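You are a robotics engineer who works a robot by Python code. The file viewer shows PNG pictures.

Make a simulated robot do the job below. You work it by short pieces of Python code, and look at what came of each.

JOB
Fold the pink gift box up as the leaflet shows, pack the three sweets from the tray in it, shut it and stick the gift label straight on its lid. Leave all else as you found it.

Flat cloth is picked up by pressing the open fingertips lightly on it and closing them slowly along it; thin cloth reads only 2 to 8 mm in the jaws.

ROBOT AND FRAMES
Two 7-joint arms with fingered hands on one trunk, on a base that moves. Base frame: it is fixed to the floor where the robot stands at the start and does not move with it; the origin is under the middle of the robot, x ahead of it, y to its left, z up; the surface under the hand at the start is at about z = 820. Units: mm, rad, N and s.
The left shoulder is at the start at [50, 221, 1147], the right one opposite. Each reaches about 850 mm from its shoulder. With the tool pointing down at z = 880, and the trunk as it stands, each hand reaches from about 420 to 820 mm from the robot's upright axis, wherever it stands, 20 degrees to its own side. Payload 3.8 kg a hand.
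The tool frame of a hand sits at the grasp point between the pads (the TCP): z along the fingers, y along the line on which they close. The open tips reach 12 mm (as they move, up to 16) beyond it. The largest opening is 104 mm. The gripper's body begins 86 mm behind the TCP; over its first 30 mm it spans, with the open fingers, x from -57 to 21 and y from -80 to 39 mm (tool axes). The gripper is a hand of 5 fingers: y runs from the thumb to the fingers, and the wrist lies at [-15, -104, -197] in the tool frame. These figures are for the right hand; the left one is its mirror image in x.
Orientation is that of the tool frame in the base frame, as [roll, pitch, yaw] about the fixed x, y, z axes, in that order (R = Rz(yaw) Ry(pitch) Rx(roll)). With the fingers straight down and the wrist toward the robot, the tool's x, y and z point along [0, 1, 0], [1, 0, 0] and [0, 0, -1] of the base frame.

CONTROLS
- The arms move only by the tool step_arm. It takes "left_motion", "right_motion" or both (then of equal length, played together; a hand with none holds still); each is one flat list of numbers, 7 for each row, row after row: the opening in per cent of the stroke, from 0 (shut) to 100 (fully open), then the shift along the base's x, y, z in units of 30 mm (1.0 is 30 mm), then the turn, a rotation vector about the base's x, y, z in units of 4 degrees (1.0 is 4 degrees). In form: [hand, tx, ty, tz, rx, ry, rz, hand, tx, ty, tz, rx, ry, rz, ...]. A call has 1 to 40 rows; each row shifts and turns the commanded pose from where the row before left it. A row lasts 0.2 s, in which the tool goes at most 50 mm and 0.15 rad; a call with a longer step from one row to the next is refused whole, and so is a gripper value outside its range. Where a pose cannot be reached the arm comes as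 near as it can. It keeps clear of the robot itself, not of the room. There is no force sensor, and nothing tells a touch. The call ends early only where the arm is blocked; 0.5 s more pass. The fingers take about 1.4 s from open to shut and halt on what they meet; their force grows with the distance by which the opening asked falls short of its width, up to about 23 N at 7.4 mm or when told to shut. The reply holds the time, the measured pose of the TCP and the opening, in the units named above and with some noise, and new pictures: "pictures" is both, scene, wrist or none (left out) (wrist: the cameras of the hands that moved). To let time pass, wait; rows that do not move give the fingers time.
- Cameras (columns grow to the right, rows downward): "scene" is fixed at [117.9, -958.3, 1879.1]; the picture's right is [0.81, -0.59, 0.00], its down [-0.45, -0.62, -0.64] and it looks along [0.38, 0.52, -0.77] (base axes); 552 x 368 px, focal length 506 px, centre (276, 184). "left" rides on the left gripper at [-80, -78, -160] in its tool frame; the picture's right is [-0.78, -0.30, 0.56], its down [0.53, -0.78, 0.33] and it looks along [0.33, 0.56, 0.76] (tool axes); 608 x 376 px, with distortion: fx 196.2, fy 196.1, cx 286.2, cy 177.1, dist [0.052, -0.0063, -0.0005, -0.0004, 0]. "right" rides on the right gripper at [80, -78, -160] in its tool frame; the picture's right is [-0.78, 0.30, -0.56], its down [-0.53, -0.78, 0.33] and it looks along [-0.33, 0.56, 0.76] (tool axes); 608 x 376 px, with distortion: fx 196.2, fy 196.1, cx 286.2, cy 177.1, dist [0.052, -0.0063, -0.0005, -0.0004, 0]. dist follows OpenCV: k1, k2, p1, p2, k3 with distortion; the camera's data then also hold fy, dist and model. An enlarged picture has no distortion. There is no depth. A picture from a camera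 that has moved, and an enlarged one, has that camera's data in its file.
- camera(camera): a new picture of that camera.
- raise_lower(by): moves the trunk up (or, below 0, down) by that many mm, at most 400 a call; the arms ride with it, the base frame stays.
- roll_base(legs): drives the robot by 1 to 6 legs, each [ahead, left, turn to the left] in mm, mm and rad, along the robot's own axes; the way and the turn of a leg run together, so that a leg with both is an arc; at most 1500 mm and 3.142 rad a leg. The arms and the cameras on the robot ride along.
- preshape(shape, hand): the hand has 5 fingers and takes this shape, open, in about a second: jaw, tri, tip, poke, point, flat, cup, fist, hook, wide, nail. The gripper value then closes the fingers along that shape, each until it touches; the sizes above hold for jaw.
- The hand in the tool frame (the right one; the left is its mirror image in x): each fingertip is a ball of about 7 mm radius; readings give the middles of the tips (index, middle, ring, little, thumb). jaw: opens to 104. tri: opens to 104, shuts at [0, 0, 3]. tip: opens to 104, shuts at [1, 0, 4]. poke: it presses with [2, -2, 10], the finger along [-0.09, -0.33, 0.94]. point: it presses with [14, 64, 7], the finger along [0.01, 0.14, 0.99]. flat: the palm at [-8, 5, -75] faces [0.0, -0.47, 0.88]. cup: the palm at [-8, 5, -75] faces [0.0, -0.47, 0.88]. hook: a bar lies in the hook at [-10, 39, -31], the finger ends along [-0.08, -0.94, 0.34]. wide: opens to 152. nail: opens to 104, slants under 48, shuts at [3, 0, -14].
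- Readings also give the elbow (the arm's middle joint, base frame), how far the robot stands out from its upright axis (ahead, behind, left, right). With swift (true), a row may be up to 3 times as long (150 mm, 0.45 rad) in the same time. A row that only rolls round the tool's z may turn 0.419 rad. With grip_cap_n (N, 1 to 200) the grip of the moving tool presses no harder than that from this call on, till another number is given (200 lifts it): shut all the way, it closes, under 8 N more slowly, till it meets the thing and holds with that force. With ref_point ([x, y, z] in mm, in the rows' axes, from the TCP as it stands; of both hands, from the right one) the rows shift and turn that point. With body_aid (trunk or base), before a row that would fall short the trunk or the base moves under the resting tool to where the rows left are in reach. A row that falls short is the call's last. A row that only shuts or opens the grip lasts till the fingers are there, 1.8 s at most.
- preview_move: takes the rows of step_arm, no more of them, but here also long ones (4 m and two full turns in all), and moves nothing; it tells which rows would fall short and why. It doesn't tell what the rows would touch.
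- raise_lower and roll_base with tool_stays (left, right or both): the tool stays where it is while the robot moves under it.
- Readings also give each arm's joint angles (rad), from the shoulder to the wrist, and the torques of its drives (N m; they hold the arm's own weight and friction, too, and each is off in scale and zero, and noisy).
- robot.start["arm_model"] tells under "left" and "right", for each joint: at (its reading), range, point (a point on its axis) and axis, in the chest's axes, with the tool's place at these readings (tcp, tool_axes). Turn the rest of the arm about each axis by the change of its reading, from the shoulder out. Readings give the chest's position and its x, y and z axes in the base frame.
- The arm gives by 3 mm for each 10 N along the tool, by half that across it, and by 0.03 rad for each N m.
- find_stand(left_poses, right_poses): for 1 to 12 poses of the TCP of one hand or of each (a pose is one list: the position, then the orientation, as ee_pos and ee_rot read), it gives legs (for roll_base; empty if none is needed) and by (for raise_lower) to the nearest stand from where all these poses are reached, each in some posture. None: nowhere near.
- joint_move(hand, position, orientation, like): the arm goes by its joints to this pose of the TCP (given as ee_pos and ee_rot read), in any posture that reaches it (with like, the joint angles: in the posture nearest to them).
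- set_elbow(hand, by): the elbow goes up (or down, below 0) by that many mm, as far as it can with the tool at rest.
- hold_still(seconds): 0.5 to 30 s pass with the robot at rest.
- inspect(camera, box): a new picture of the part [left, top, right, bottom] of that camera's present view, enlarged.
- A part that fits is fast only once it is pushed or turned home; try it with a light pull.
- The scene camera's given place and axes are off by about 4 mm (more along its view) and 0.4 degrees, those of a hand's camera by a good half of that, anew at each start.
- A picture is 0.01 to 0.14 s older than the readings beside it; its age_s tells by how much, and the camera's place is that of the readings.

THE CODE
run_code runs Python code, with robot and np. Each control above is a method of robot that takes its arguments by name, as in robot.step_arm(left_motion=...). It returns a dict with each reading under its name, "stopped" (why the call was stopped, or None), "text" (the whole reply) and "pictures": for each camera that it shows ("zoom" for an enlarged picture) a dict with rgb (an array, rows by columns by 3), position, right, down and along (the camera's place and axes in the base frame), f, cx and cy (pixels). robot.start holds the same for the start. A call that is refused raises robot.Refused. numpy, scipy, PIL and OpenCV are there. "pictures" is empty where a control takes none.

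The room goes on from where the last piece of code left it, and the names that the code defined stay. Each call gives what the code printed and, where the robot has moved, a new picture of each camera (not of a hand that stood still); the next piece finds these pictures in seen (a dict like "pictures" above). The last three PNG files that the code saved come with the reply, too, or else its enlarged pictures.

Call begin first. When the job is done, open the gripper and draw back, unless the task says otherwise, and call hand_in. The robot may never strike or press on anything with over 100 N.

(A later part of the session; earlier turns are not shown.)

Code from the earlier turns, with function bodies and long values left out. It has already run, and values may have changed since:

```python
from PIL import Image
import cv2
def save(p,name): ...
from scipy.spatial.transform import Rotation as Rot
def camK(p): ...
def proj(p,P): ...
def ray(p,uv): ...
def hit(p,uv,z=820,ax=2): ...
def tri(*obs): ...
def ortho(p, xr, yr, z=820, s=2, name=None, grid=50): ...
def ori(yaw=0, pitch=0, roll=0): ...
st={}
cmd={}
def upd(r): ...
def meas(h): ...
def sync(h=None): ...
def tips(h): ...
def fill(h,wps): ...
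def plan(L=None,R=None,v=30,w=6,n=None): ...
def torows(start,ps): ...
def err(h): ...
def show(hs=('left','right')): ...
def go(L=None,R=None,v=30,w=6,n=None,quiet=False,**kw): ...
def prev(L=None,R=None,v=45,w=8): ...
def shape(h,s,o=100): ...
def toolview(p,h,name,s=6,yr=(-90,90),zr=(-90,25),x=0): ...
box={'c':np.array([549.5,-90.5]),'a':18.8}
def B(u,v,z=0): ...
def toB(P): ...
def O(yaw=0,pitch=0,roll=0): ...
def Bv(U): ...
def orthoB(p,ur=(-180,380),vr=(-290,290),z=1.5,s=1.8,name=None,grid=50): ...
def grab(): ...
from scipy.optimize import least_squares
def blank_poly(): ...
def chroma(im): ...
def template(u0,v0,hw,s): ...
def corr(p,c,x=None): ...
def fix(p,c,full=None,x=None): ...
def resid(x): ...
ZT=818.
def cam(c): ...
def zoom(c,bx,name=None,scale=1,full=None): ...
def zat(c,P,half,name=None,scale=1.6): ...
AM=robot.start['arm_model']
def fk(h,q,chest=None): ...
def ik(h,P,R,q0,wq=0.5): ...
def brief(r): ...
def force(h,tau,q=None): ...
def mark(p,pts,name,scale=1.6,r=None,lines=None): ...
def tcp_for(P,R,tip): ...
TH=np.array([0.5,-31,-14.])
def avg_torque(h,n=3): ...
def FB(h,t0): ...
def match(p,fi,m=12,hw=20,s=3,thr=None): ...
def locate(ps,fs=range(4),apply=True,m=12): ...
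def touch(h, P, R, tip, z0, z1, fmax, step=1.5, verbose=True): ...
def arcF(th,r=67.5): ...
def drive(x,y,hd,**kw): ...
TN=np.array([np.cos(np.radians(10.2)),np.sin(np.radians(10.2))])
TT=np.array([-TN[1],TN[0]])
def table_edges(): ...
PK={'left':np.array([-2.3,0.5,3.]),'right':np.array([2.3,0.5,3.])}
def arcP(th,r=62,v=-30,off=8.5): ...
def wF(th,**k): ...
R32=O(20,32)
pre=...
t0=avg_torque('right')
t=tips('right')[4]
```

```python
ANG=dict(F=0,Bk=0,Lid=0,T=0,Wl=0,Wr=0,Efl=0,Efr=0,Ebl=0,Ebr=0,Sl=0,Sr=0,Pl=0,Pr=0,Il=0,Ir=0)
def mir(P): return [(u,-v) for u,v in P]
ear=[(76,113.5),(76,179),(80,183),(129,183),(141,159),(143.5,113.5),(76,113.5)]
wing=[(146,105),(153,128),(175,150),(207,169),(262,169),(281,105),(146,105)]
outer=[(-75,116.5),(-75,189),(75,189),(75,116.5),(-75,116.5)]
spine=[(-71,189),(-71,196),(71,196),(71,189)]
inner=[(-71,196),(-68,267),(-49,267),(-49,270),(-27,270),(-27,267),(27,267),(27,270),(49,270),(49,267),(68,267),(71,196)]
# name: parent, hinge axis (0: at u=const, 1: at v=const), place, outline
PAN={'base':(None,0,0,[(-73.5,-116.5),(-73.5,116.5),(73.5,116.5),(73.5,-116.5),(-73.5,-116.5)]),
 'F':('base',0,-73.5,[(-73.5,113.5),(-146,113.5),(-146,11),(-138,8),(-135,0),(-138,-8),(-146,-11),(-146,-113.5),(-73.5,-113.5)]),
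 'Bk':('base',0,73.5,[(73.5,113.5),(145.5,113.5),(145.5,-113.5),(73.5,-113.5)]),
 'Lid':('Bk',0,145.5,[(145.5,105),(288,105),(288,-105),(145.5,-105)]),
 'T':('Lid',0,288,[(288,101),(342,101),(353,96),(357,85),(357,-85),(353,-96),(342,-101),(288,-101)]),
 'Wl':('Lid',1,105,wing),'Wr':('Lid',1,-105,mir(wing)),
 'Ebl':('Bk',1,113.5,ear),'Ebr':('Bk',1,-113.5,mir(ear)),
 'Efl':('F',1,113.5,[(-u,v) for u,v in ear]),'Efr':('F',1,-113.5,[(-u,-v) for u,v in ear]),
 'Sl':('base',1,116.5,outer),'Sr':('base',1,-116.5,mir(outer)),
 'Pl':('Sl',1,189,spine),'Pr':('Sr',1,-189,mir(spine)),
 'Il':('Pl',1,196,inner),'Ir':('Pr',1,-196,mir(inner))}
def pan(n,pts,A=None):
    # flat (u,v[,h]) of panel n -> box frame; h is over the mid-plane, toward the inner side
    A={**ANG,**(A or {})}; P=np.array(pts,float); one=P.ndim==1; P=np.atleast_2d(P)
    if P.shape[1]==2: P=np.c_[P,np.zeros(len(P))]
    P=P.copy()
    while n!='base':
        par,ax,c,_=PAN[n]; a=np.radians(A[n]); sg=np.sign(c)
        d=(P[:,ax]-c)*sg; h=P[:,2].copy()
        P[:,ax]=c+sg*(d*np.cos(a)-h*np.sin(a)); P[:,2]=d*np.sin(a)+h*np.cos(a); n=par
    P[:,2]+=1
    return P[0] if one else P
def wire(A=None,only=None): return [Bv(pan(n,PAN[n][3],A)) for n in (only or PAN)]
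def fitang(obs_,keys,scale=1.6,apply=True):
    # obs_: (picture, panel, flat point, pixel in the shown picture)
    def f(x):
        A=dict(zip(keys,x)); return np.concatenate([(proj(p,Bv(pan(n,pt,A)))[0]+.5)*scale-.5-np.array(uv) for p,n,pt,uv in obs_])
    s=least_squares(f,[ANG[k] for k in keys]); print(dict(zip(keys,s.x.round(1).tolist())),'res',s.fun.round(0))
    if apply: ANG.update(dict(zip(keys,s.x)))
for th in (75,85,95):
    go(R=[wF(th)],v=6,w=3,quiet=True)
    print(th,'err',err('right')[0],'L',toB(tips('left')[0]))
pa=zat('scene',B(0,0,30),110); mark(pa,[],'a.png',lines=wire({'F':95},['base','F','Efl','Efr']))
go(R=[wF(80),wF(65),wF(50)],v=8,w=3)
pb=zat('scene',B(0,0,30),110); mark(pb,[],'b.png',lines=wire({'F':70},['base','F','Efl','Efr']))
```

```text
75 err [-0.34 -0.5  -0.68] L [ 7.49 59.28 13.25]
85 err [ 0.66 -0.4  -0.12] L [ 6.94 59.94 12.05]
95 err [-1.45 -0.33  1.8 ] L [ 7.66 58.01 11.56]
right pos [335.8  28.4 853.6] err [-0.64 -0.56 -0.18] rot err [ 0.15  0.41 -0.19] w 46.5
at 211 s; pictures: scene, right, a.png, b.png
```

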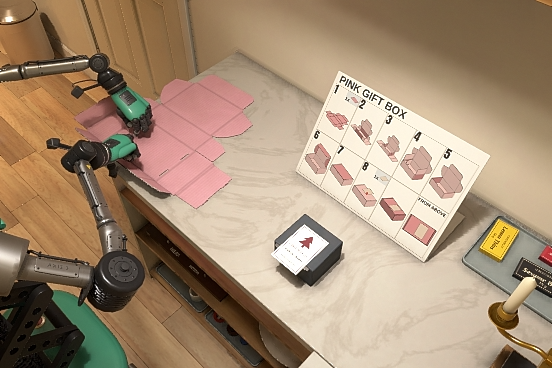

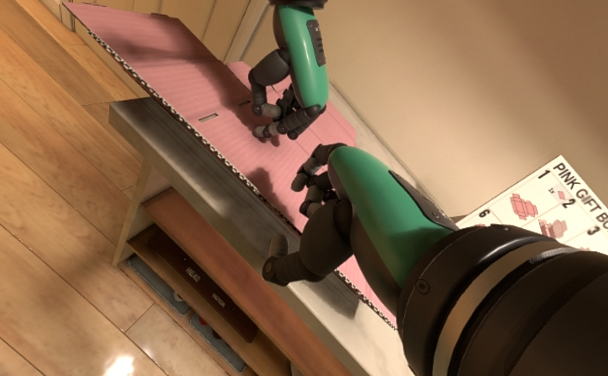

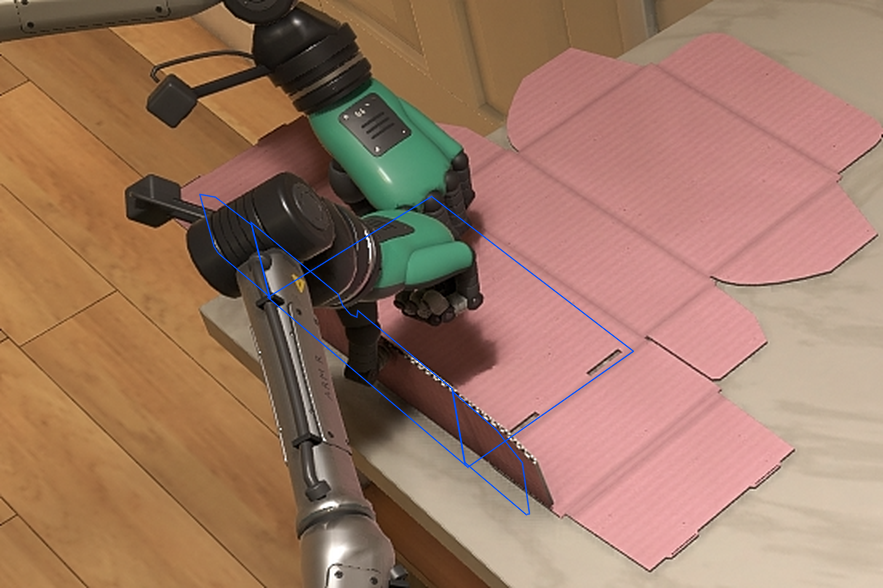

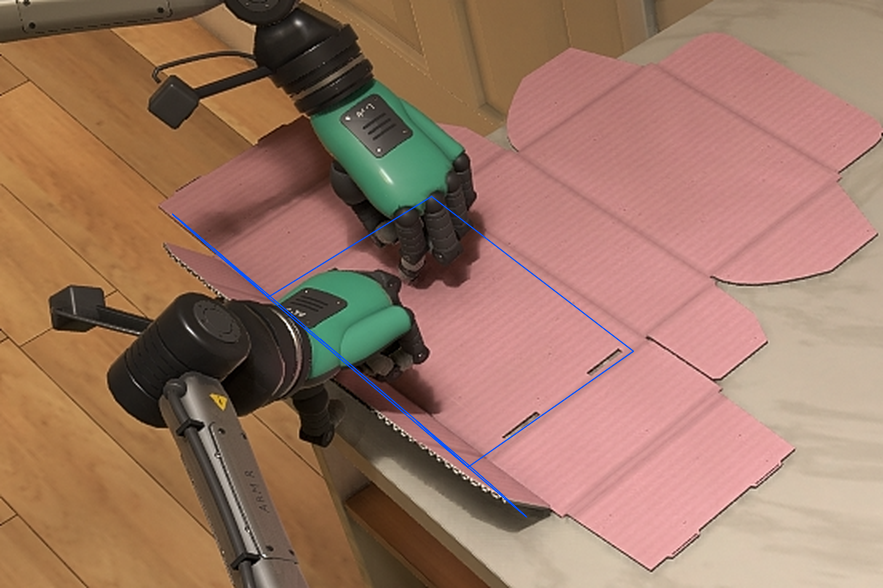

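```python
go(R=[wF(35),wF(25)],v=8,w=3)
box_prev=dict(box)
box['c']=B(3,2)[:2]; box['a']+=4
flat=[0,1,2,3,7,8,9,10,11,12,13,14,15,16]
locate([cam('left'),cam('scene')],flat,m=16); locate([cam('left'),cam('scene')],flat,m=6)
pb=zat('scene',B(-40,-60,30),70); mark(pb,[],'b.png',lines=wire({'F':50},['base','F','Efl','Efr']))
pa=cam('left'); mark(pa,[],'a.png',lines=wire({'F':50},['base','F','Efl','Efr']))
```

```text
right pos [324.5  27.7 836.8] err [0.6  0.87 0.67] rot err [-0.01  0.35 -0.25] w 46.5
0 [ 3.2 -5.5] 0.62; 1 [ 5.1 -4.2] 0.97; 8 [-0.9 -5.9] 0.97; 10 [-0.5 -2.6] 0.97; 12 [-2.3 -4. ] 0.96; 1 [ 6.9 -6.4] 0.76; 2 [ 2.5 -7. ] 0.82; 3 [ 2.  -5.5] 0.85; 8 [ 0.5 -6.6] 0.97; 9 [ 6.7 -3.8] 0.96; 10 [-0.3 -3.9] 0.98; 12 [-0.4 -5.5] 0.97; 13 [ 7.2 -6.7] 0.95; 14 [ 0.7 -9.5] 0.97; 15 [  5.  -10.3] 0.96; 16 [  1.4 -10.9] 0.97; 
shift [ 3.37 -4.82] turn -0.89 res 2.2
{'c': array([424.01,  77.77]), 'a': np.float64(13.915495460482177)}
0 [-1.5 -0.2] 0.62; 1 [0.2 0. ] 0.97; 8 [-1.5  1. ] 0.97; 10 [0.1 1.4] 0.98; 12 [-1.7  1.5] 0.96; 1 [ 2.5 -2.2] 0.77; 2 [-0.2 -1.4] 0.8; 3 [ 0.4 -1.3] 0.83; 8 [-0.4 -0.2] 0.98; 9 [-0.3  0.3] 0.96; 10 [0.2 0. ] 0.98; 12 [ 0.  -0.1] 0.98; 13 [0.9 2.3] 0.96; 14 [-0.2 -0.8] 0.97; 15 [ 0.9 -0.5] 0.96; 16 [-0.7 -1. ] 0.97; 
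shift [ 0.01 -0.02] turn -0.07 res 2.7
{'c': array([424.02,  77.75]), 'a': np.float64(13.845070215966903)}
at 212 s; pictures: scene, right, b.png, a.png
```

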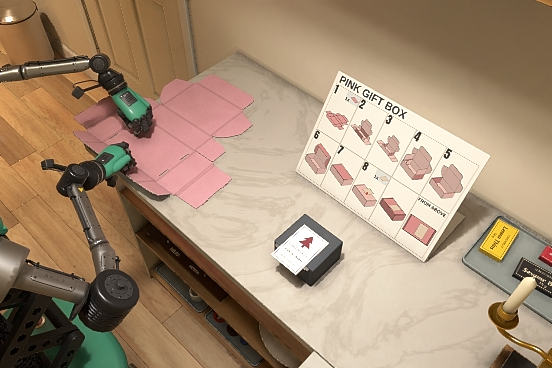

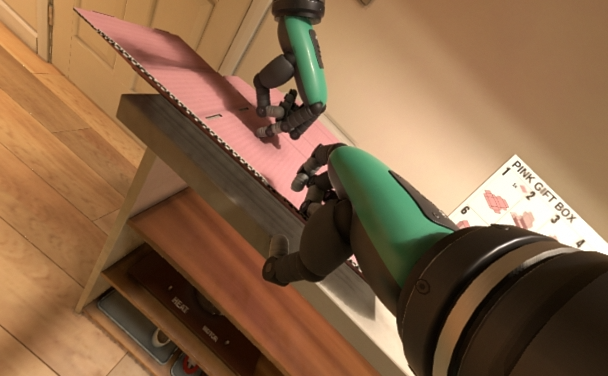

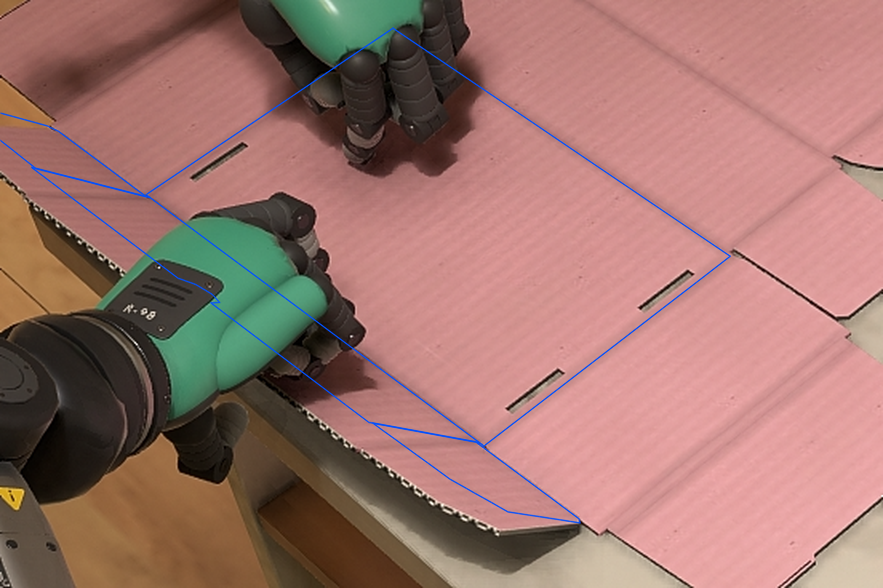

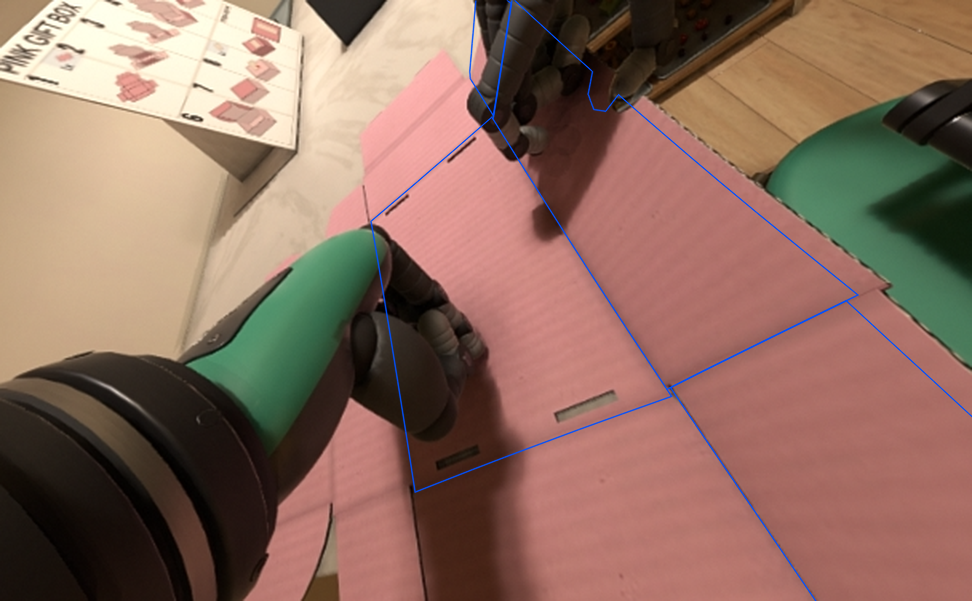

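```python
ANG['F']=35
fitang([(pb,'F',(-129,-183),(497,533)),(pa,'F',(-146,113.5),(889,286))],['F'])
go(R=[wF(30,r=80)],v=8,quiet=True)
upd(robot.hold_still(seconds=5))
pb=zat('scene',B(-40,-60,30),70); mark(pb,[],'b.png',lines=wire(None,['base','F','Efl','Efr']))
```

```text
{'F': 40.4} res [ 1. -2.  2.  2.]
at 218 s; pictures: scene, right, b.png
```

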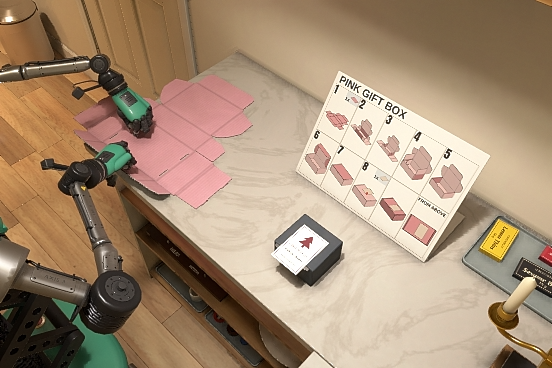

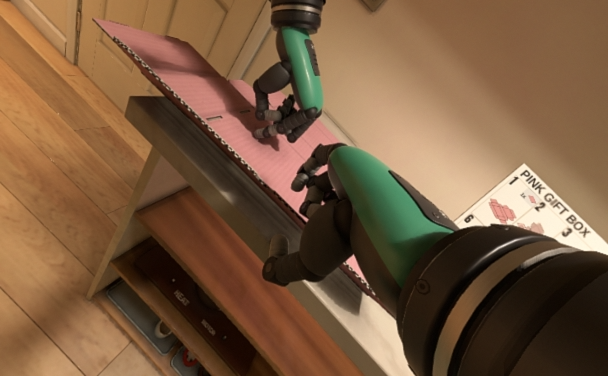

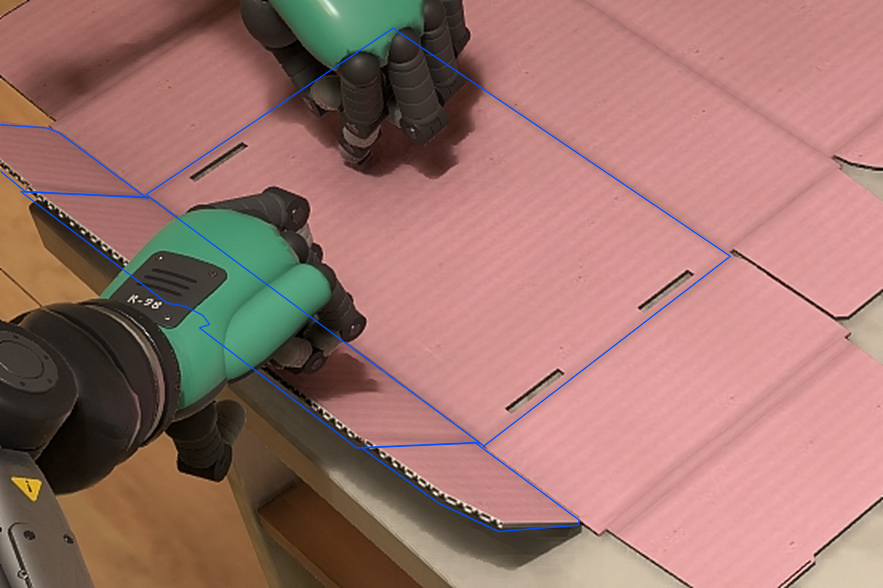

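```python
def up(h,dz,v=25): go(**{h[0].upper():[(cmd[h][0]+[0,0,dz],None)]},v=v,quiet=True)
def press(h,u,v,R,zc=-2,tip=None,hover=30):
    tip=PK[h] if tip is None else tip; k=h[0].upper()
    go(**{k:[(tcp_for(B(u,v,hover),R,tip),R)]},quiet=True)
    go(**{k:[(tcp_for(B(u,v,12),R,tip),R),(tcp_for(B(u,v,zc),R,tip),R)]},v=6,quiet=True)
    print(h,'press err',err(h)[0],'tip',toB(tips(h)[0]))
up('left',28); press('left',42,45,O(-85),zc=-3)
def wF(th,**k):
    R=O(20-max(0,th-60)*0.25,max(0,32-0.4*max(th,0))); k.setdefault('v',-35); return (tcp_for(arcP(th,**k),R,TH),R)
go(R=[wF(30),wF(45),wF(60),wF(75),wF(90)],v=8,w=3)
for th in (105,120,130,138):
    go(R=[wF(th,r=60)],v=6,w=3,quiet=True)
    print(th,'err',err('right')[0],'L',toB(tips('left')[0]))
pa=zat('scene',B(0,0,30),70); mark(pa,[],'a.png',lines=wire({'F':138},['base','F','Efl','Efr']))
```

```text
left press err [-0.35 -6.21 13.8 ] tip [38.88 43.53 11.83]
right pos [377.9  37.1 867.7] err [-2.88 -0.35  0.7 ] rot err [ 0.14 -0.16  0.08] w 47.5
105 err [-2.15 -0.58  1.94] L [40.29 43.27 11.88]
120 err [-3.21  0.26  2.29] L [40.34 43.45 11.98]
130 err [-2.95  2.31  3.27] L [41.64 42.53 12.51]
138 err [-2.16  1.92  3.04] L [42.06 42.12 12.31]
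at 229 s; pictures: scene, right, left, a.png
```

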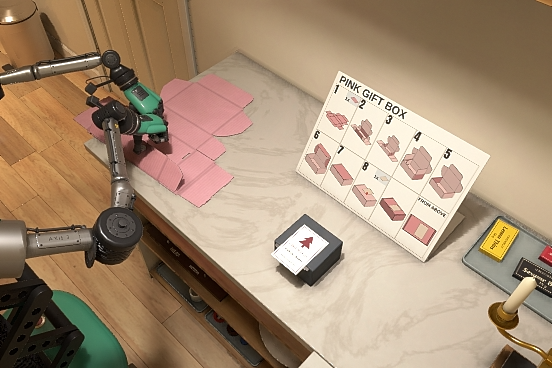

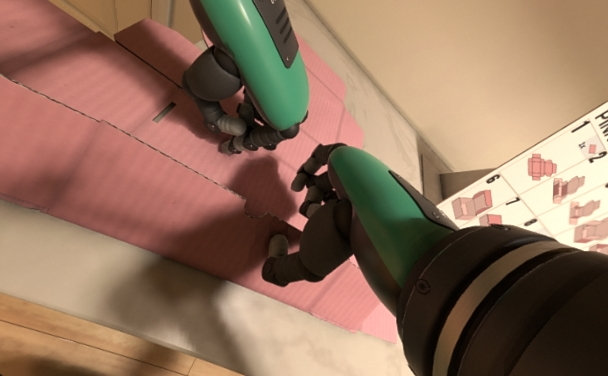

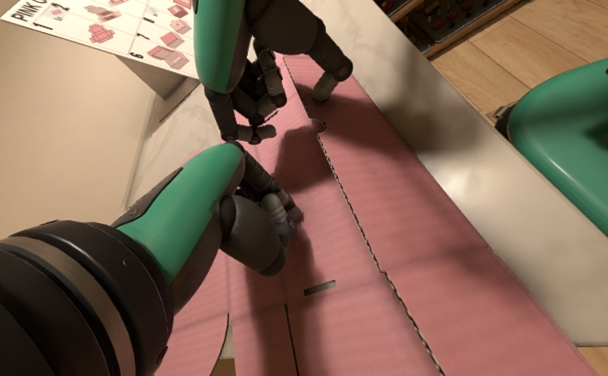

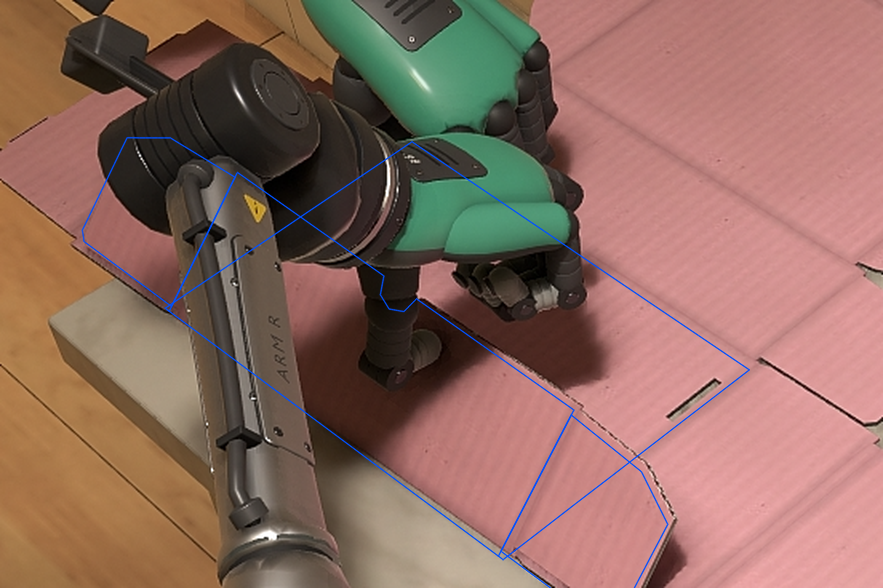

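```python
upd(robot.hold_still(seconds=2))
go(R=[wF(t,r=60) for t in(125,110,95,80,65)],v=8,w=3,quiet=True)
locate([cam('left'),cam('scene'),cam('right')],flat,m=10)
pb=zat('scene',B(-40,-60,30),70); mark(pb,[],'b.png',lines=wire({'F':90},['base','F','Efl','Efr']))
pa=cam('left'); mark(pa,[],'a.png',lines=wire({'F':90},['base','F','Efl','Efr']))
```

```text
0 [ 1.9 -1.1] 0.88; 1 [ 2.8 -2.4] 0.98; 8 [ 7.8 -0.4] 0.97; 2 [ 3.5 -2.4] 0.81; 8 [5.4 0.9] 0.98; 9 [-3.5 -2.2] 0.97; 10 [ 7.7 -3. ] 0.98; 11 [-3.6 -2.3] 0.97; 12 [ 7.7 -0.5] 0.98; 13 [0.7 5.4] 0.95; 14 [5.1 3.2] 0.97; 15 [1.4 5.2] 0.96; 16 [2.8 4.2] 0.96; 0 [-6.2  0.2] 0.75; 7 [-0.1  2.1] 0.97; 13 [-0.1  5.7] 0.95; 16 [2.1 7.9] 0.94; 
shift [ 2.46 -1.54] turn 1.1 res 6.6
{'c': array([426.78,  76.84]), 'a': np.float64(14.944283779807705)}
at 235 s; pictures: scene, right, b.png, a.png
```

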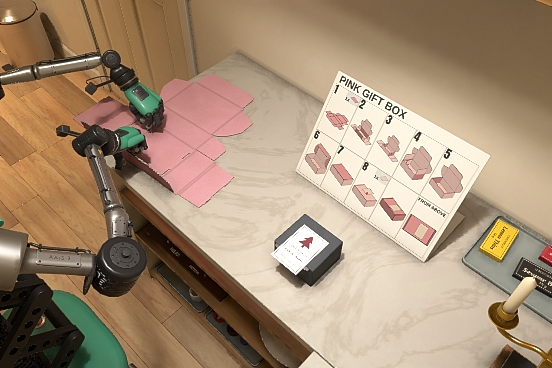

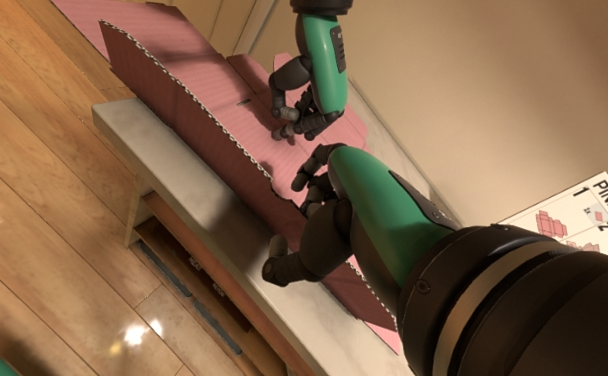

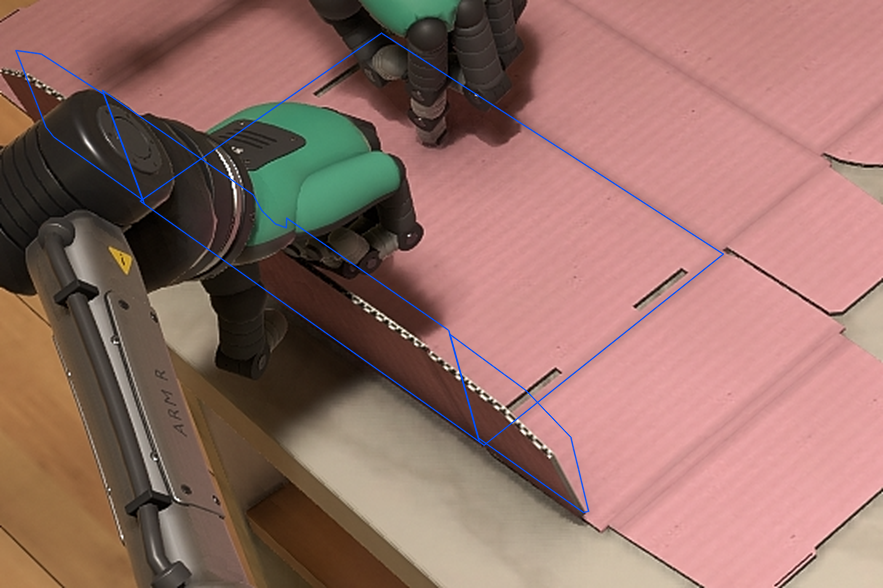

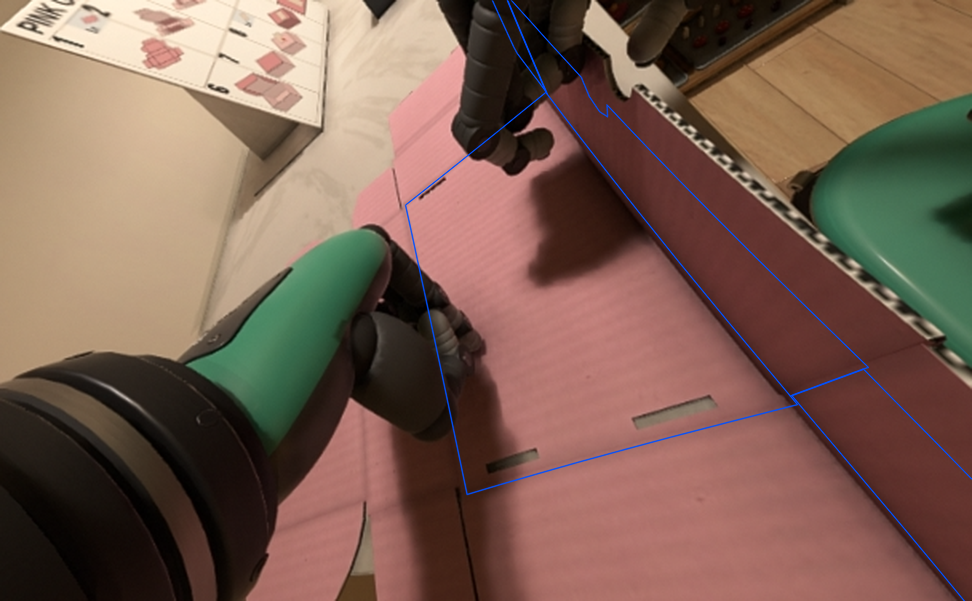

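```python
ANG['F']=80
fitang([(pb,'F',(-129,-183),(552,456)),(pa,'F',(-146,113.5),(938,338))],['F'])
```

```text
{'F': 81.9} res [ 5. -7.  4.  9.]
at 235 s; pictures: none, as the robot has not moved
```

```python
go(R=[wF(t,r=60) for t in(80,95,110,125,135,144)],v=8,w=3)
pa=zat('scene',B(0,-60,30),70); mark(pa,[],'a.png',lines=wire({'F':142},['base','F','Efl','Efr']))
upd(robot.hold_still(seconds=1))
go(R=[wF(t,r=60) for t in(135,125,110,95,80,70)],v=8,w=3,quiet=True)
locate([cam('left'),cam('scene'),cam('right')],flat,m=8)
pb=zat('scene',B(-40,-60,30),70); mark(pb,[],'b.png',lines=wire({'F':88},['base','F','Efl','Efr']))
pc=cam('left'); mark(pc,[],'c.png',lines=wire({'F':88},['base','F','Efl','Efr']))
```

```text
right pos [433.8  40.9 853.6] err [-3.27 -1.38  6.46] rot err [ 0.19 -0.05  0.05] w 47.5
0 [ 0.4 -1.2] 0.89; 1 [ 1.1 -2.6] 0.97; 8 [5.7 0.1] 0.97; 2 [ 4. -2.] 0.82; 8 [5.5 1. ] 0.98; 9 [-1.5 -1. ] 0.95; 10 [ 8.5 -2.1] 0.98; 11 [-3.6 -2.3] 0.97; 13 [0.8 5.5] 0.95; 14 [4.4 3. ] 0.97; 15 [1.9 5.2] 0.96; 16 [3.6 5.2] 0.97; 0 [-1.5  0.4] 0.78; 7 [1.2 2.1] 0.97; 13 [2.  5.8] 0.96; 16 [4.5 6.6] 0.94; 
shift [ 2.77 -1.06] turn 1.02 res 2.4
{'c': array([429.73,  76.53]), 'a': np.float64(15.967533303677522)}
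at 243 s; pictures: scene, right, a.png, b.png, c.png
```

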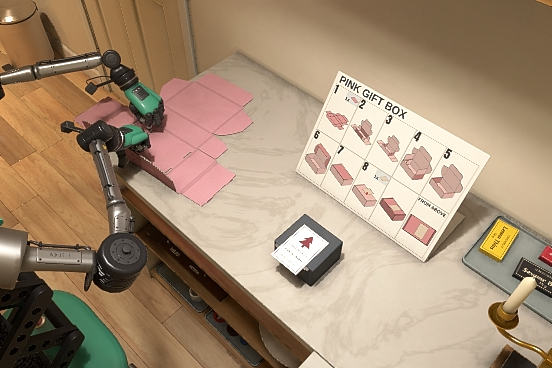

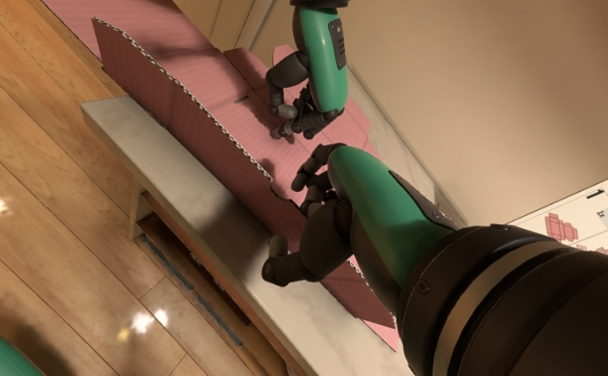

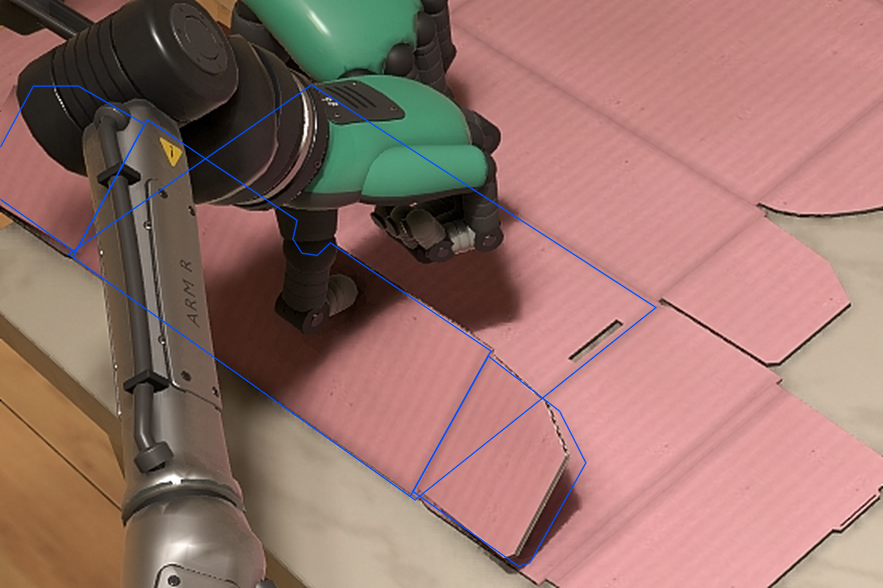

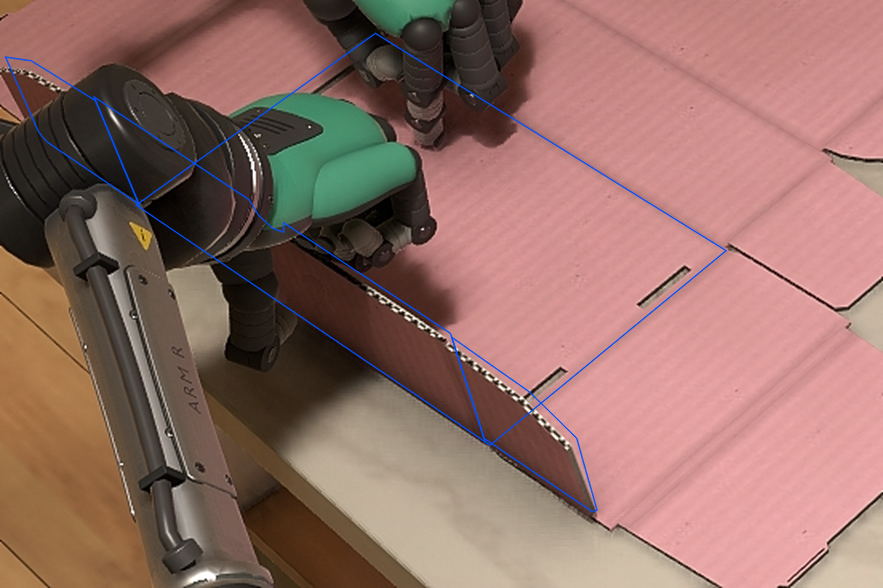

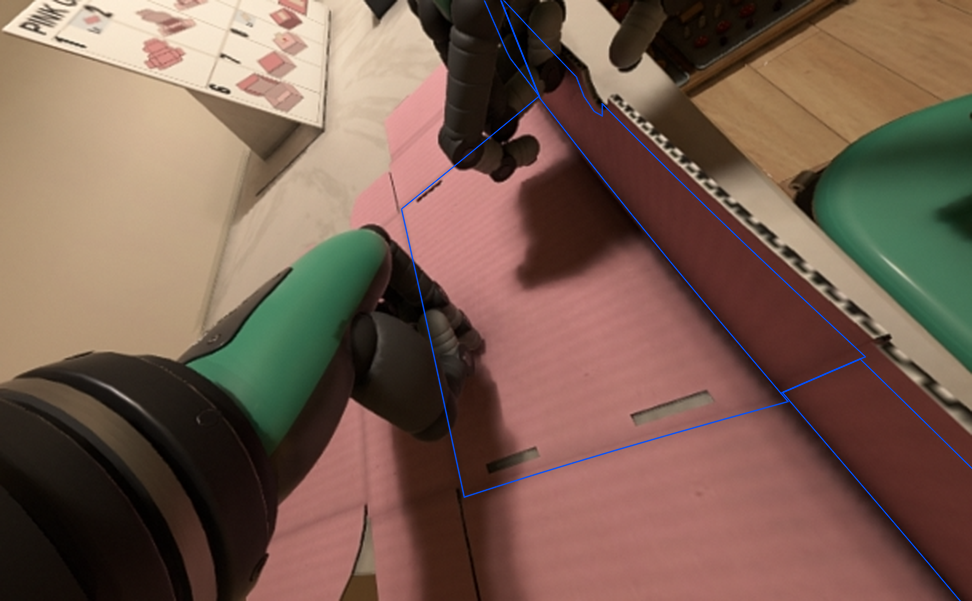

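```python
fitang([(pb,'F',(-129,-183),(571,447))],['F']); ANG['F']=86.5
go(R=[(cmd['right'][0]+[0,0,45],None),(B(-110,-170,140),O(40,0))],L=[(cmd['left'][0]+[0,0,30],None),(B(20,130,130),None)],v=20,quiet=True)
def caps(a,b,r0,r1=None,n=None):
    a=np.array(a,float);b=np.array(b,float); r1=r1 or r0; n=n or max(2,int(np.linalg.norm(b-a)/8)+1)
    return [np.r_[a+(b-a)*t,r0+(r1-r0)*t] for t in np.linspace(0,1,n)]
def chain(pts,r): 
    return sum([caps(a,b,r) for a,b in zip(pts[:-1],pts[1:])],[])
def handmodel(h,sh,o=45):
    # right hand; groups of spheres (x,y,z,r) in the tool frame
    G={}
    G['palm']=sum([caps((x,22,-86),(x*0.55-7,-52,-140),17,22) for x in(6,-8,-24,-40)],[])
    G['wrist']=caps((-15,-70,-160),(-15,-104,-197),42,48)
    G['cam']=[np.array([84,-84,-168,27.])]+caps((84,-84,-168),(10,-90,-190),10)
    curl=chain([(-10,31,-80),(-10,33,-30),(-9,4.5,-31),(-9,-4,-46)],8.5)+chain([(-28,27,-82),(-27,29,-36),(-25,1,-38),(-24,-7,-53)],8.5)+chain([(-46,20,-86),(-46,22,-46),(-42,0,-46),(-38,-8,-59)],8.5)
    if sh=='poke':
        G['index']=chain([(9,30,-79),(6,29,-33),(4,8,-14)],8.5); G['tip']=caps((4,8,-14),(2.3,0.5,3),7.5)
        G['thumb']=caps((5,-25,-108),(8,-40,-60),17,12)+chain([(8,-40,-60),(12,-22,-34),(10,1,-39)],9.5); G['curl']=curl
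    if sh in('nail','tip'):
        w=o*1.04/2+7
        if sh=='nail' and o<=48:
            G['index']=chain([(9,30,-79),(4,48+(w-15)*.6,-40),(2,w+16,-18)],8.5); G['tip']=caps((2,w+16,-18),(1,w,-14),7.5)
            G['thumb']=caps((5,-25,-108),(3,-44,-55),17,12)+chain([(3,-44,-55),(1,-w-22,-22)],10); G['ttip']=caps((1,-w-22,-22),(0.5,-w,-14),8.5,7.5)
        else:
            G['index']=chain([(9,30,-79),(4,32+w*.22,-34),(2,12+w*.7,-13)],8.5); G['tip']=caps((2,12+w*.7,-13),(1,w,3),7.5)
            G['thumb']=caps((5,-25,-108),(3,-28-w*.25,-54),17,12)+chain([(3,-28-w*.25,-54),(1,-14-w*.68,-19)],10); G['ttip']=caps((1,-14-w*.68,-19),(0,-w,3),8.5,7.5)
        G['curl']=curl
    if sh=='jaw':
        w=o*1.04/2+7
        G['index']=sum([chain([(x0,30,-79),(x,32+w*.22,-34),(x,12+w*.7,-13)],8.5) for x0,x in((9,6),(-10,-11),(-28,-28))],[])+chain([(-46,20,-86),(-44,26+w*.3,-46),(-43,w+2,-15)],8)
        G['tip']=sum([caps((x,12+w*.7,-13),(x,w,3),7.5) for x in(6,-11,-28)],[])
        G['thumb']=caps((5,-25,-108),(3,-28-w*.25,-54),17,12)+chain([(3,-28-w*.25,-54),(1,-14-w*.68,-19)],10); G['ttip']=caps((1,-14-w*.68,-19),(0,-w,3),8.5,7.5)
    if sh=='point':
        G['index']=chain([(9,30,-79),(12,52,-42),(13.5,61,-18)],8.5); G['tip']=caps((13.5,61,-18),(14,63,0),7.5)
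        G['thumb']=caps((5,-25,-108),(8,-40,-60),17,12)+chain([(8,-40,-60),(14,-22,-34),(12,1,-39)],9.5); G['curl']=curl
    G={k:np.array(v) for k,v in G.items()}
    if h=='left':
        for v in G.values(): v[:,0]*=-1
    return G
from matplotlib.path import Path as MP
```

```text
{'F': 83.5} res [-2. -2.]
Traceback (most recent call last):
  File "code49", line 40, in <module>
    from matplotlib.path import Path as MP
ModuleNotFoundError: No module named 'matplotlib'
at 247 s; pictures: scene, right, left
```

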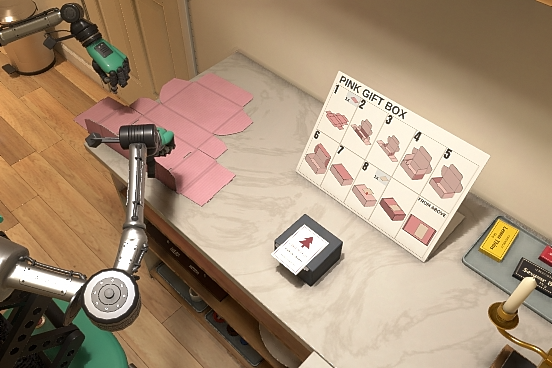

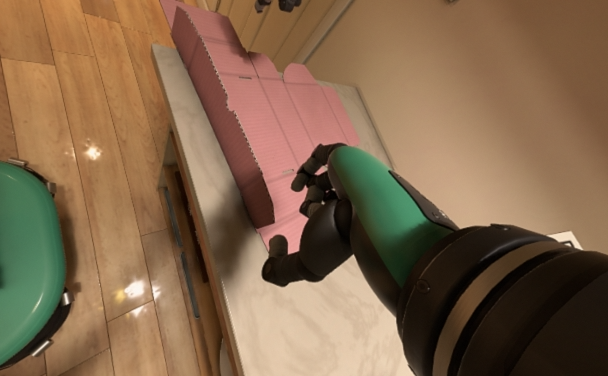

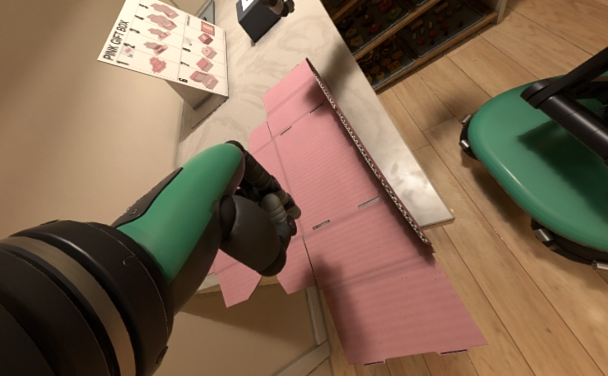

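```python
from scipy.spatial import cKDTree
SAMP={}
for n,(par,ax,c,ol) in PAN.items():
    ol=np.array(ol,np.float32); lo,hi=ol.min(0),ol.max(0)
    g=[(u,v) for u in np.arange(lo[0],hi[0],4) for v in np.arange(lo[1],hi[1],4) if cv2.pointPolygonTest(ol,(float(u),float(v)),False)>0]
    cl=np.vstack([ol,ol[:1]])
    for a,b in zip(cl[:-1],cl[1:]): g+=[tuple(x) for x in np.linspace(a,b,max(2,int(np.linalg.norm(b-a)/3)))]
    SAMP[n]=np.array(g,float)
def hworld(h,sh,P,R,o=45):
    return {k:np.c_[np.array(P)+R.apply(v[:,:3]),v[:,3]] for k,v in handmodel(h,sh,o).items()}
def tabledist(Q):
    n=Q[:,:2]@TN; t=Q[:,:2]@TT
    d=np.c_[311-n,t-148.4,Q[:,2]-ZT]
    out=np.linalg.norm(np.maximum(d,0),axis=1)+np.minimum(d.max(1),0)
    return np.minimum(out,927-n)
def clear(h,sh,P,R,A=None,o=45,thr=6,other=None,skip=()):
    G=hworld(h,sh,P,R,o); out=[]
    pts={n:Bv(pan(n,SAMP[n],A)) for n in PAN}; names=np.concatenate([[n]*len(p) for n,p in pts.items()]); T=cKDTree(np.vstack(list(pts.values())))
    for k,S in G.items():
        d,i=T.query(S[:,:3]); d=d-S[:,3]-0.75; j=d.argmin()
        if d[j]<thr and k not in skip: out.append(f"{k}:{names[i[j]]} {d[j]:.0f}")
        d=(tabledist(S[:,:3])-S[:,3]).min()
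        if d<thr and k not in skip: out.append(f"{k}:table {d:.0f}")
        if other is not None:
            for k2,S2 in other.items():
                d=(np.linalg.norm(S[:,None,:3]-S2[None,:,:3],axis=2)-S[:,None,3]-S2[None,:,3]).min()
                if d<thr+4: out.append(f"{k}:other {k2} {d:.0f}")
    return out
def drawhand(p,G,name,scale=1.6,lines=None):
    mark(p,[],name,scale,lines=lines); im=np.array(Image.open(name))
    for S in G.values():
        for s_ in S:
            uv=(proj(p,s_[:3])[0]+.5)*scale-.5
            if abs(uv).max()<5000: cv2.circle(im,tuple(int(a) for a in uv),int(s_[3]*p['f']/((s_[:3]-p['position'])@p['along'])*scale),(255,255,0),1)
    Image.fromarray(im).save(name)
GL=hworld('left','poke',*meas('left')); GR=hworld('right','nail',*meas('right'))
p=zat('scene',meas('left')[0]+[0,0,90],70); drawhand(p,GL,'a.png'); mark(p,[],'b.png')
p=zat('scene',meas('right')[0]+[0,0,90],70); drawhand(p,GR,'c.png')
```

```text
at 247 s; pictures: a.png, b.png, c.png
```

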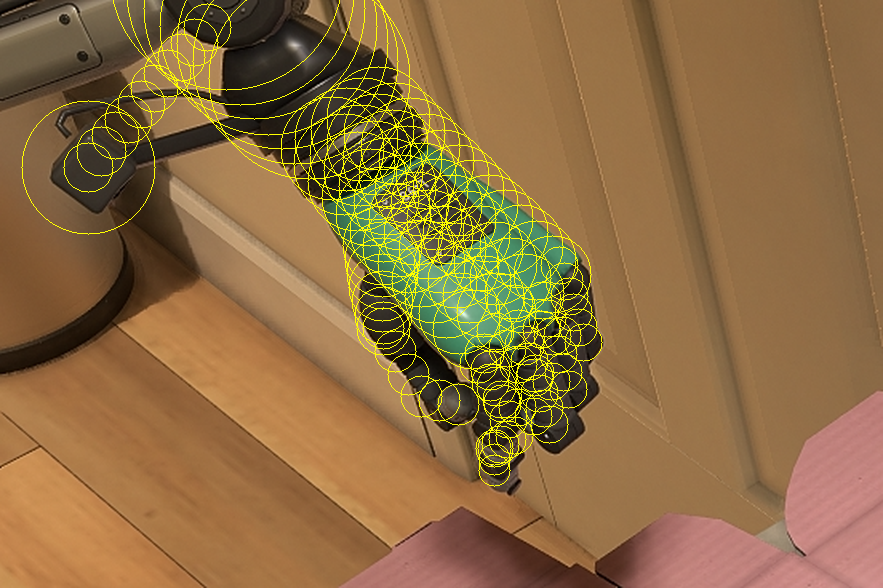

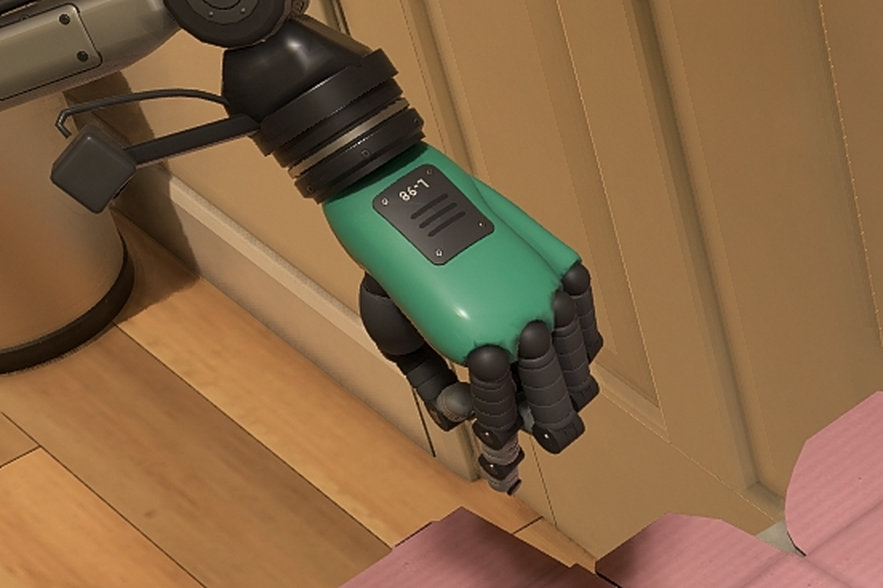

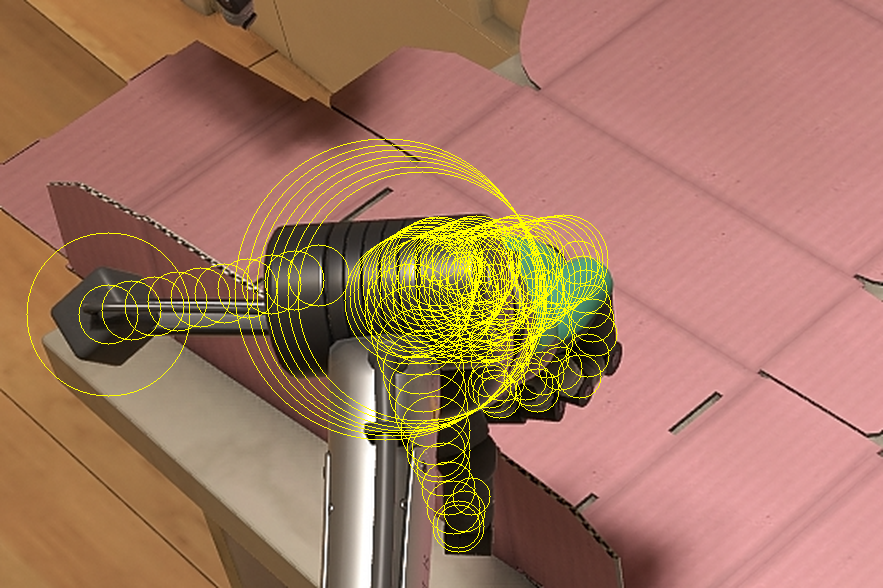

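```python
_hm=handmodel
def handmodel(h,sh,o=45):
    G=_hm(h,sh,o); s=-1 if h=='left' else 1
    G['wrist']=np.array(caps((-15*s,-62,-148),(-15*s,-104,-197),36,36)+caps((-15*s,-104,-197),(-15*s,-143,-236),36,42))
    G['cam']=np.array([np.array([82*s,-81,-164,23.])]+caps((82*s,-81,-164),(10*s,-90,-180),8))
    return G
def vaxis():
    a=np.radians(box['a']); return np.array([-np.sin(a),np.cos(a),0])
def uaxis():
    a=np.radians(box['a']); return np.array([np.cos(a),np.sin(a),0])
def Rv(deg): return Rot.from_rotvec(-vaxis()*np.radians(deg))   # carries +u up, as the back wall rises
def lidstate(th,rest=0):
    Me=max(0,min(th-rest,38+0.16*(th-38)))
    r=np.interp(th,[0,25,60],[140,140,92]); v=np.interp(th,[0,15,25,60],[142,142,138,112])
    A={'Bk':th,'Lid':Me*(r-72)/r*1.08,'Wl':Me*(v-105)/r*1.68}
    return A,r,v
def lidpose(th,rest=0,gam=-22,off=9.5):
    A,r,v=lidstate(th,rest)
    P=Bv(pan('Wl',(73.5+r,v,-off),A))+[0,0,3]
    p=np.interp(th,[0,90,145],[80,48,40]); thh=np.interp(th,[0,70,100,150],[0,85,100,110])
    R=Rv(thh-90)*O(-90+np.interp(th,[0,100,145],[gam,gam,-5]),p)
    return tcp_for(P,R,PK['left']),R,A
def chest_at(x,y,hd,dz=0,pitch=0.141):
    Rz=Rot.from_euler('z',hd,degrees=True); return np.array([x,y,1152+dz])+Rz.apply([12,0,0]),(Rz*Rot.from_euler('y',pitch)).as_matrix()
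def ikc(h,P,R,q0,chest):
    lo,hi=np.array(AM[h]['range']).T
    def f(q):
        p,Q,_=fk(h,q,chest); return np.r_[p-P,200*(Q*R.inv()).as_rotvec(),0.5*(q-q0)]
    s=least_squares(f,np.clip(q0,lo+.06,hi-.06),bounds=(lo+.05,hi-.05)); return s.x,np.linalg.norm(s.fun[:6]),fk(h,s.x,chest)[2]
stand=B(-400,300)[:2]; hd=box['a']-33; ch=chest_at(*stand,hd,-50)
print(stand,hd, 'corner dist',np.linalg.norm(stand-(311*TN+148.4*TT)))
q=np.array([1.2,.7,-1,1.3,1.5,-1.2,-.7])
for th in (145,130,110,90,75,60,45,35,25,15,5,0):
    P,R,A=lidpose(th); q,e,pts=ikc('left',P,R,q,ch)
    print(th,toB(P).round(),{k:round(float(a)) for k,a in A.items()},clear('left','poke',P,R,A),q.round(1),round(e),toB(pts[3]).round())
for u,v,R in((0,-40,O(80,0,0)),(40,-225,O(60,10))):
    print(ikc('right',B(u,v,0),R,np.array([1.2,.7,-1,1.3,1.5,-1.2,-.7]),ch)[:2])
```

```text
[-37.36 254.91] -17.03246669632248 corner dist 321.6976615893109
145 [  1. 115.  63.] {'Bk': 145, 'Lid': 13, 'Wl': 7} ['tip:Wl 4'] [ 0.6  1.3 -0.9  2.3  1.3 -0.2 -0.5] 0 [-30. 645. 188.]
130 [ 19. 115.  81.] {'Bk': 130, 'Lid': 12, 'Wl': 7} ['tip:Wl 4'] [ 0.5  1.1 -0.6  2.2  1.9 -0.4 -1.1] 0 [-39. 635. 153.]
110 [ 48. 115.  96.] {'Bk': 110, 'Lid': 12, 'Wl': 6} ['tip:Wl 3'] [ 0.5  1.  -0.5  2.   2.1 -0.8 -1.3] 0 [-31. 604. 129.]
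90 [ 81. 114.  99.] {'Bk': 90, 'Lid': 11, 'Wl': 6} ['index:Wl 5', 'tip:Wl 2'] [ 0.6  0.9 -0.5  1.7  2.3 -1.  -1.3] 0 [-22. 572. 113.]
75 [106. 115.  94.] {'Bk': 75, 'Lid': 10, 'Wl': 6} ['index:Wl 1', 'tip:Wl 1'] [ 0.6  0.8 -0.4  1.5  2.4 -1.1 -1.4] 0 [-25. 549.  96.]
60 [128. 115.  82.] {'Bk': 60, 'Lid': 10, 'Wl': 5} ['index:Wl 1', 'tip:Wl 0'] [ 0.6  0.6 -0.4  1.3  2.5 -1.2 -1.3] 0 [-32. 522.  78.]
45 [153. 126.  86.] {'Bk': 45, 'Lid': 15, 'Wl': 11} ['index:Wl 5', 'tip:Wl 0'] [ 0.6  0.6 -0.4  1.2  2.7 -1.2 -1.2] 0 [-41. 512.  66.]
35 [172. 134.  83.] {'Bk': 35, 'Lid': 16, 'Wl': 12} ['tip:Wl -0'] [ 0.6  0.6 -0.3  1.2  2.8 -1.1 -1.1] 0 [-50. 509.  58.]
25 [197. 141.  71.] {'Bk': 25, 'Lid': 13, 'Wl': 10} ['index:Wl 5', 'tip:Wl -1'] [ 0.5  0.5 -0.3  1.1  2.8 -1.1 -1. ] 0 [-61. 502.  48.]
15 [209. 145.  41.] {'Bk': 15, 'Lid': 8, 'Wl': 7} ['index:Wl 4', 'tip:Wl -1'] [ 0.4  0.4 -0.2  1.1  2.8 -1.  -0.8] 0 [-82. 495.  32.]
5 [214. 144.   8.] {'Bk': 5, 'Lid': 3, 'Wl': 2} ['index:Wl 2', 'tip:Wl -2'] [ 0.4  0.4 -0.2  1.1  2.8 -0.9 -0.7] 0 [-107.  492.   17.]
0 [214. 144.  -9.] {'Bk': 0, 'Lid': 0, 'Wl': 0} ['index:Wl 2', 'tip:Wl -2'] [ 0.3  0.3 -0.1  1.2  2.8 -0.8 -0.7] 0 [-121.  493.   11.]
(array([ 1.23,  0.48, -1.03,  1.27,  1.7 , -1.54, -1.29]), np.float64(0.0015764110003353513))
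(array([ 1.48,  0.26, -0.85,  0.19,  1.69, -1.57, -1.77]), np.float64(14.527804502183828))
at 247 s; pictures: none, as the robot has not moved
```

```python
go(L=[(B(0,170,170),O(-70))],R=[(B(-110,-170,170),O(40,0))],quiet=True)
drive(-45,250,-15)
print(toB(cmd['left'][0]),toB(cmd['right'][0]),st['stands out'])
```

```text
['clock: 251.5', 'trunk travel left (down, up): [-223.0, 233.0]', 'robot x, y, heading: [-42.7, 249.0, -0.261]', 'chest position: [-30.0, 247.0, 1149.6]']
[176.3  157.14 174.4 ] [-66.15 -99.47 168.9 ] [636.0, 369.0, 505.0, 541.0]
at 252 s; pictures: scene, right, left
```

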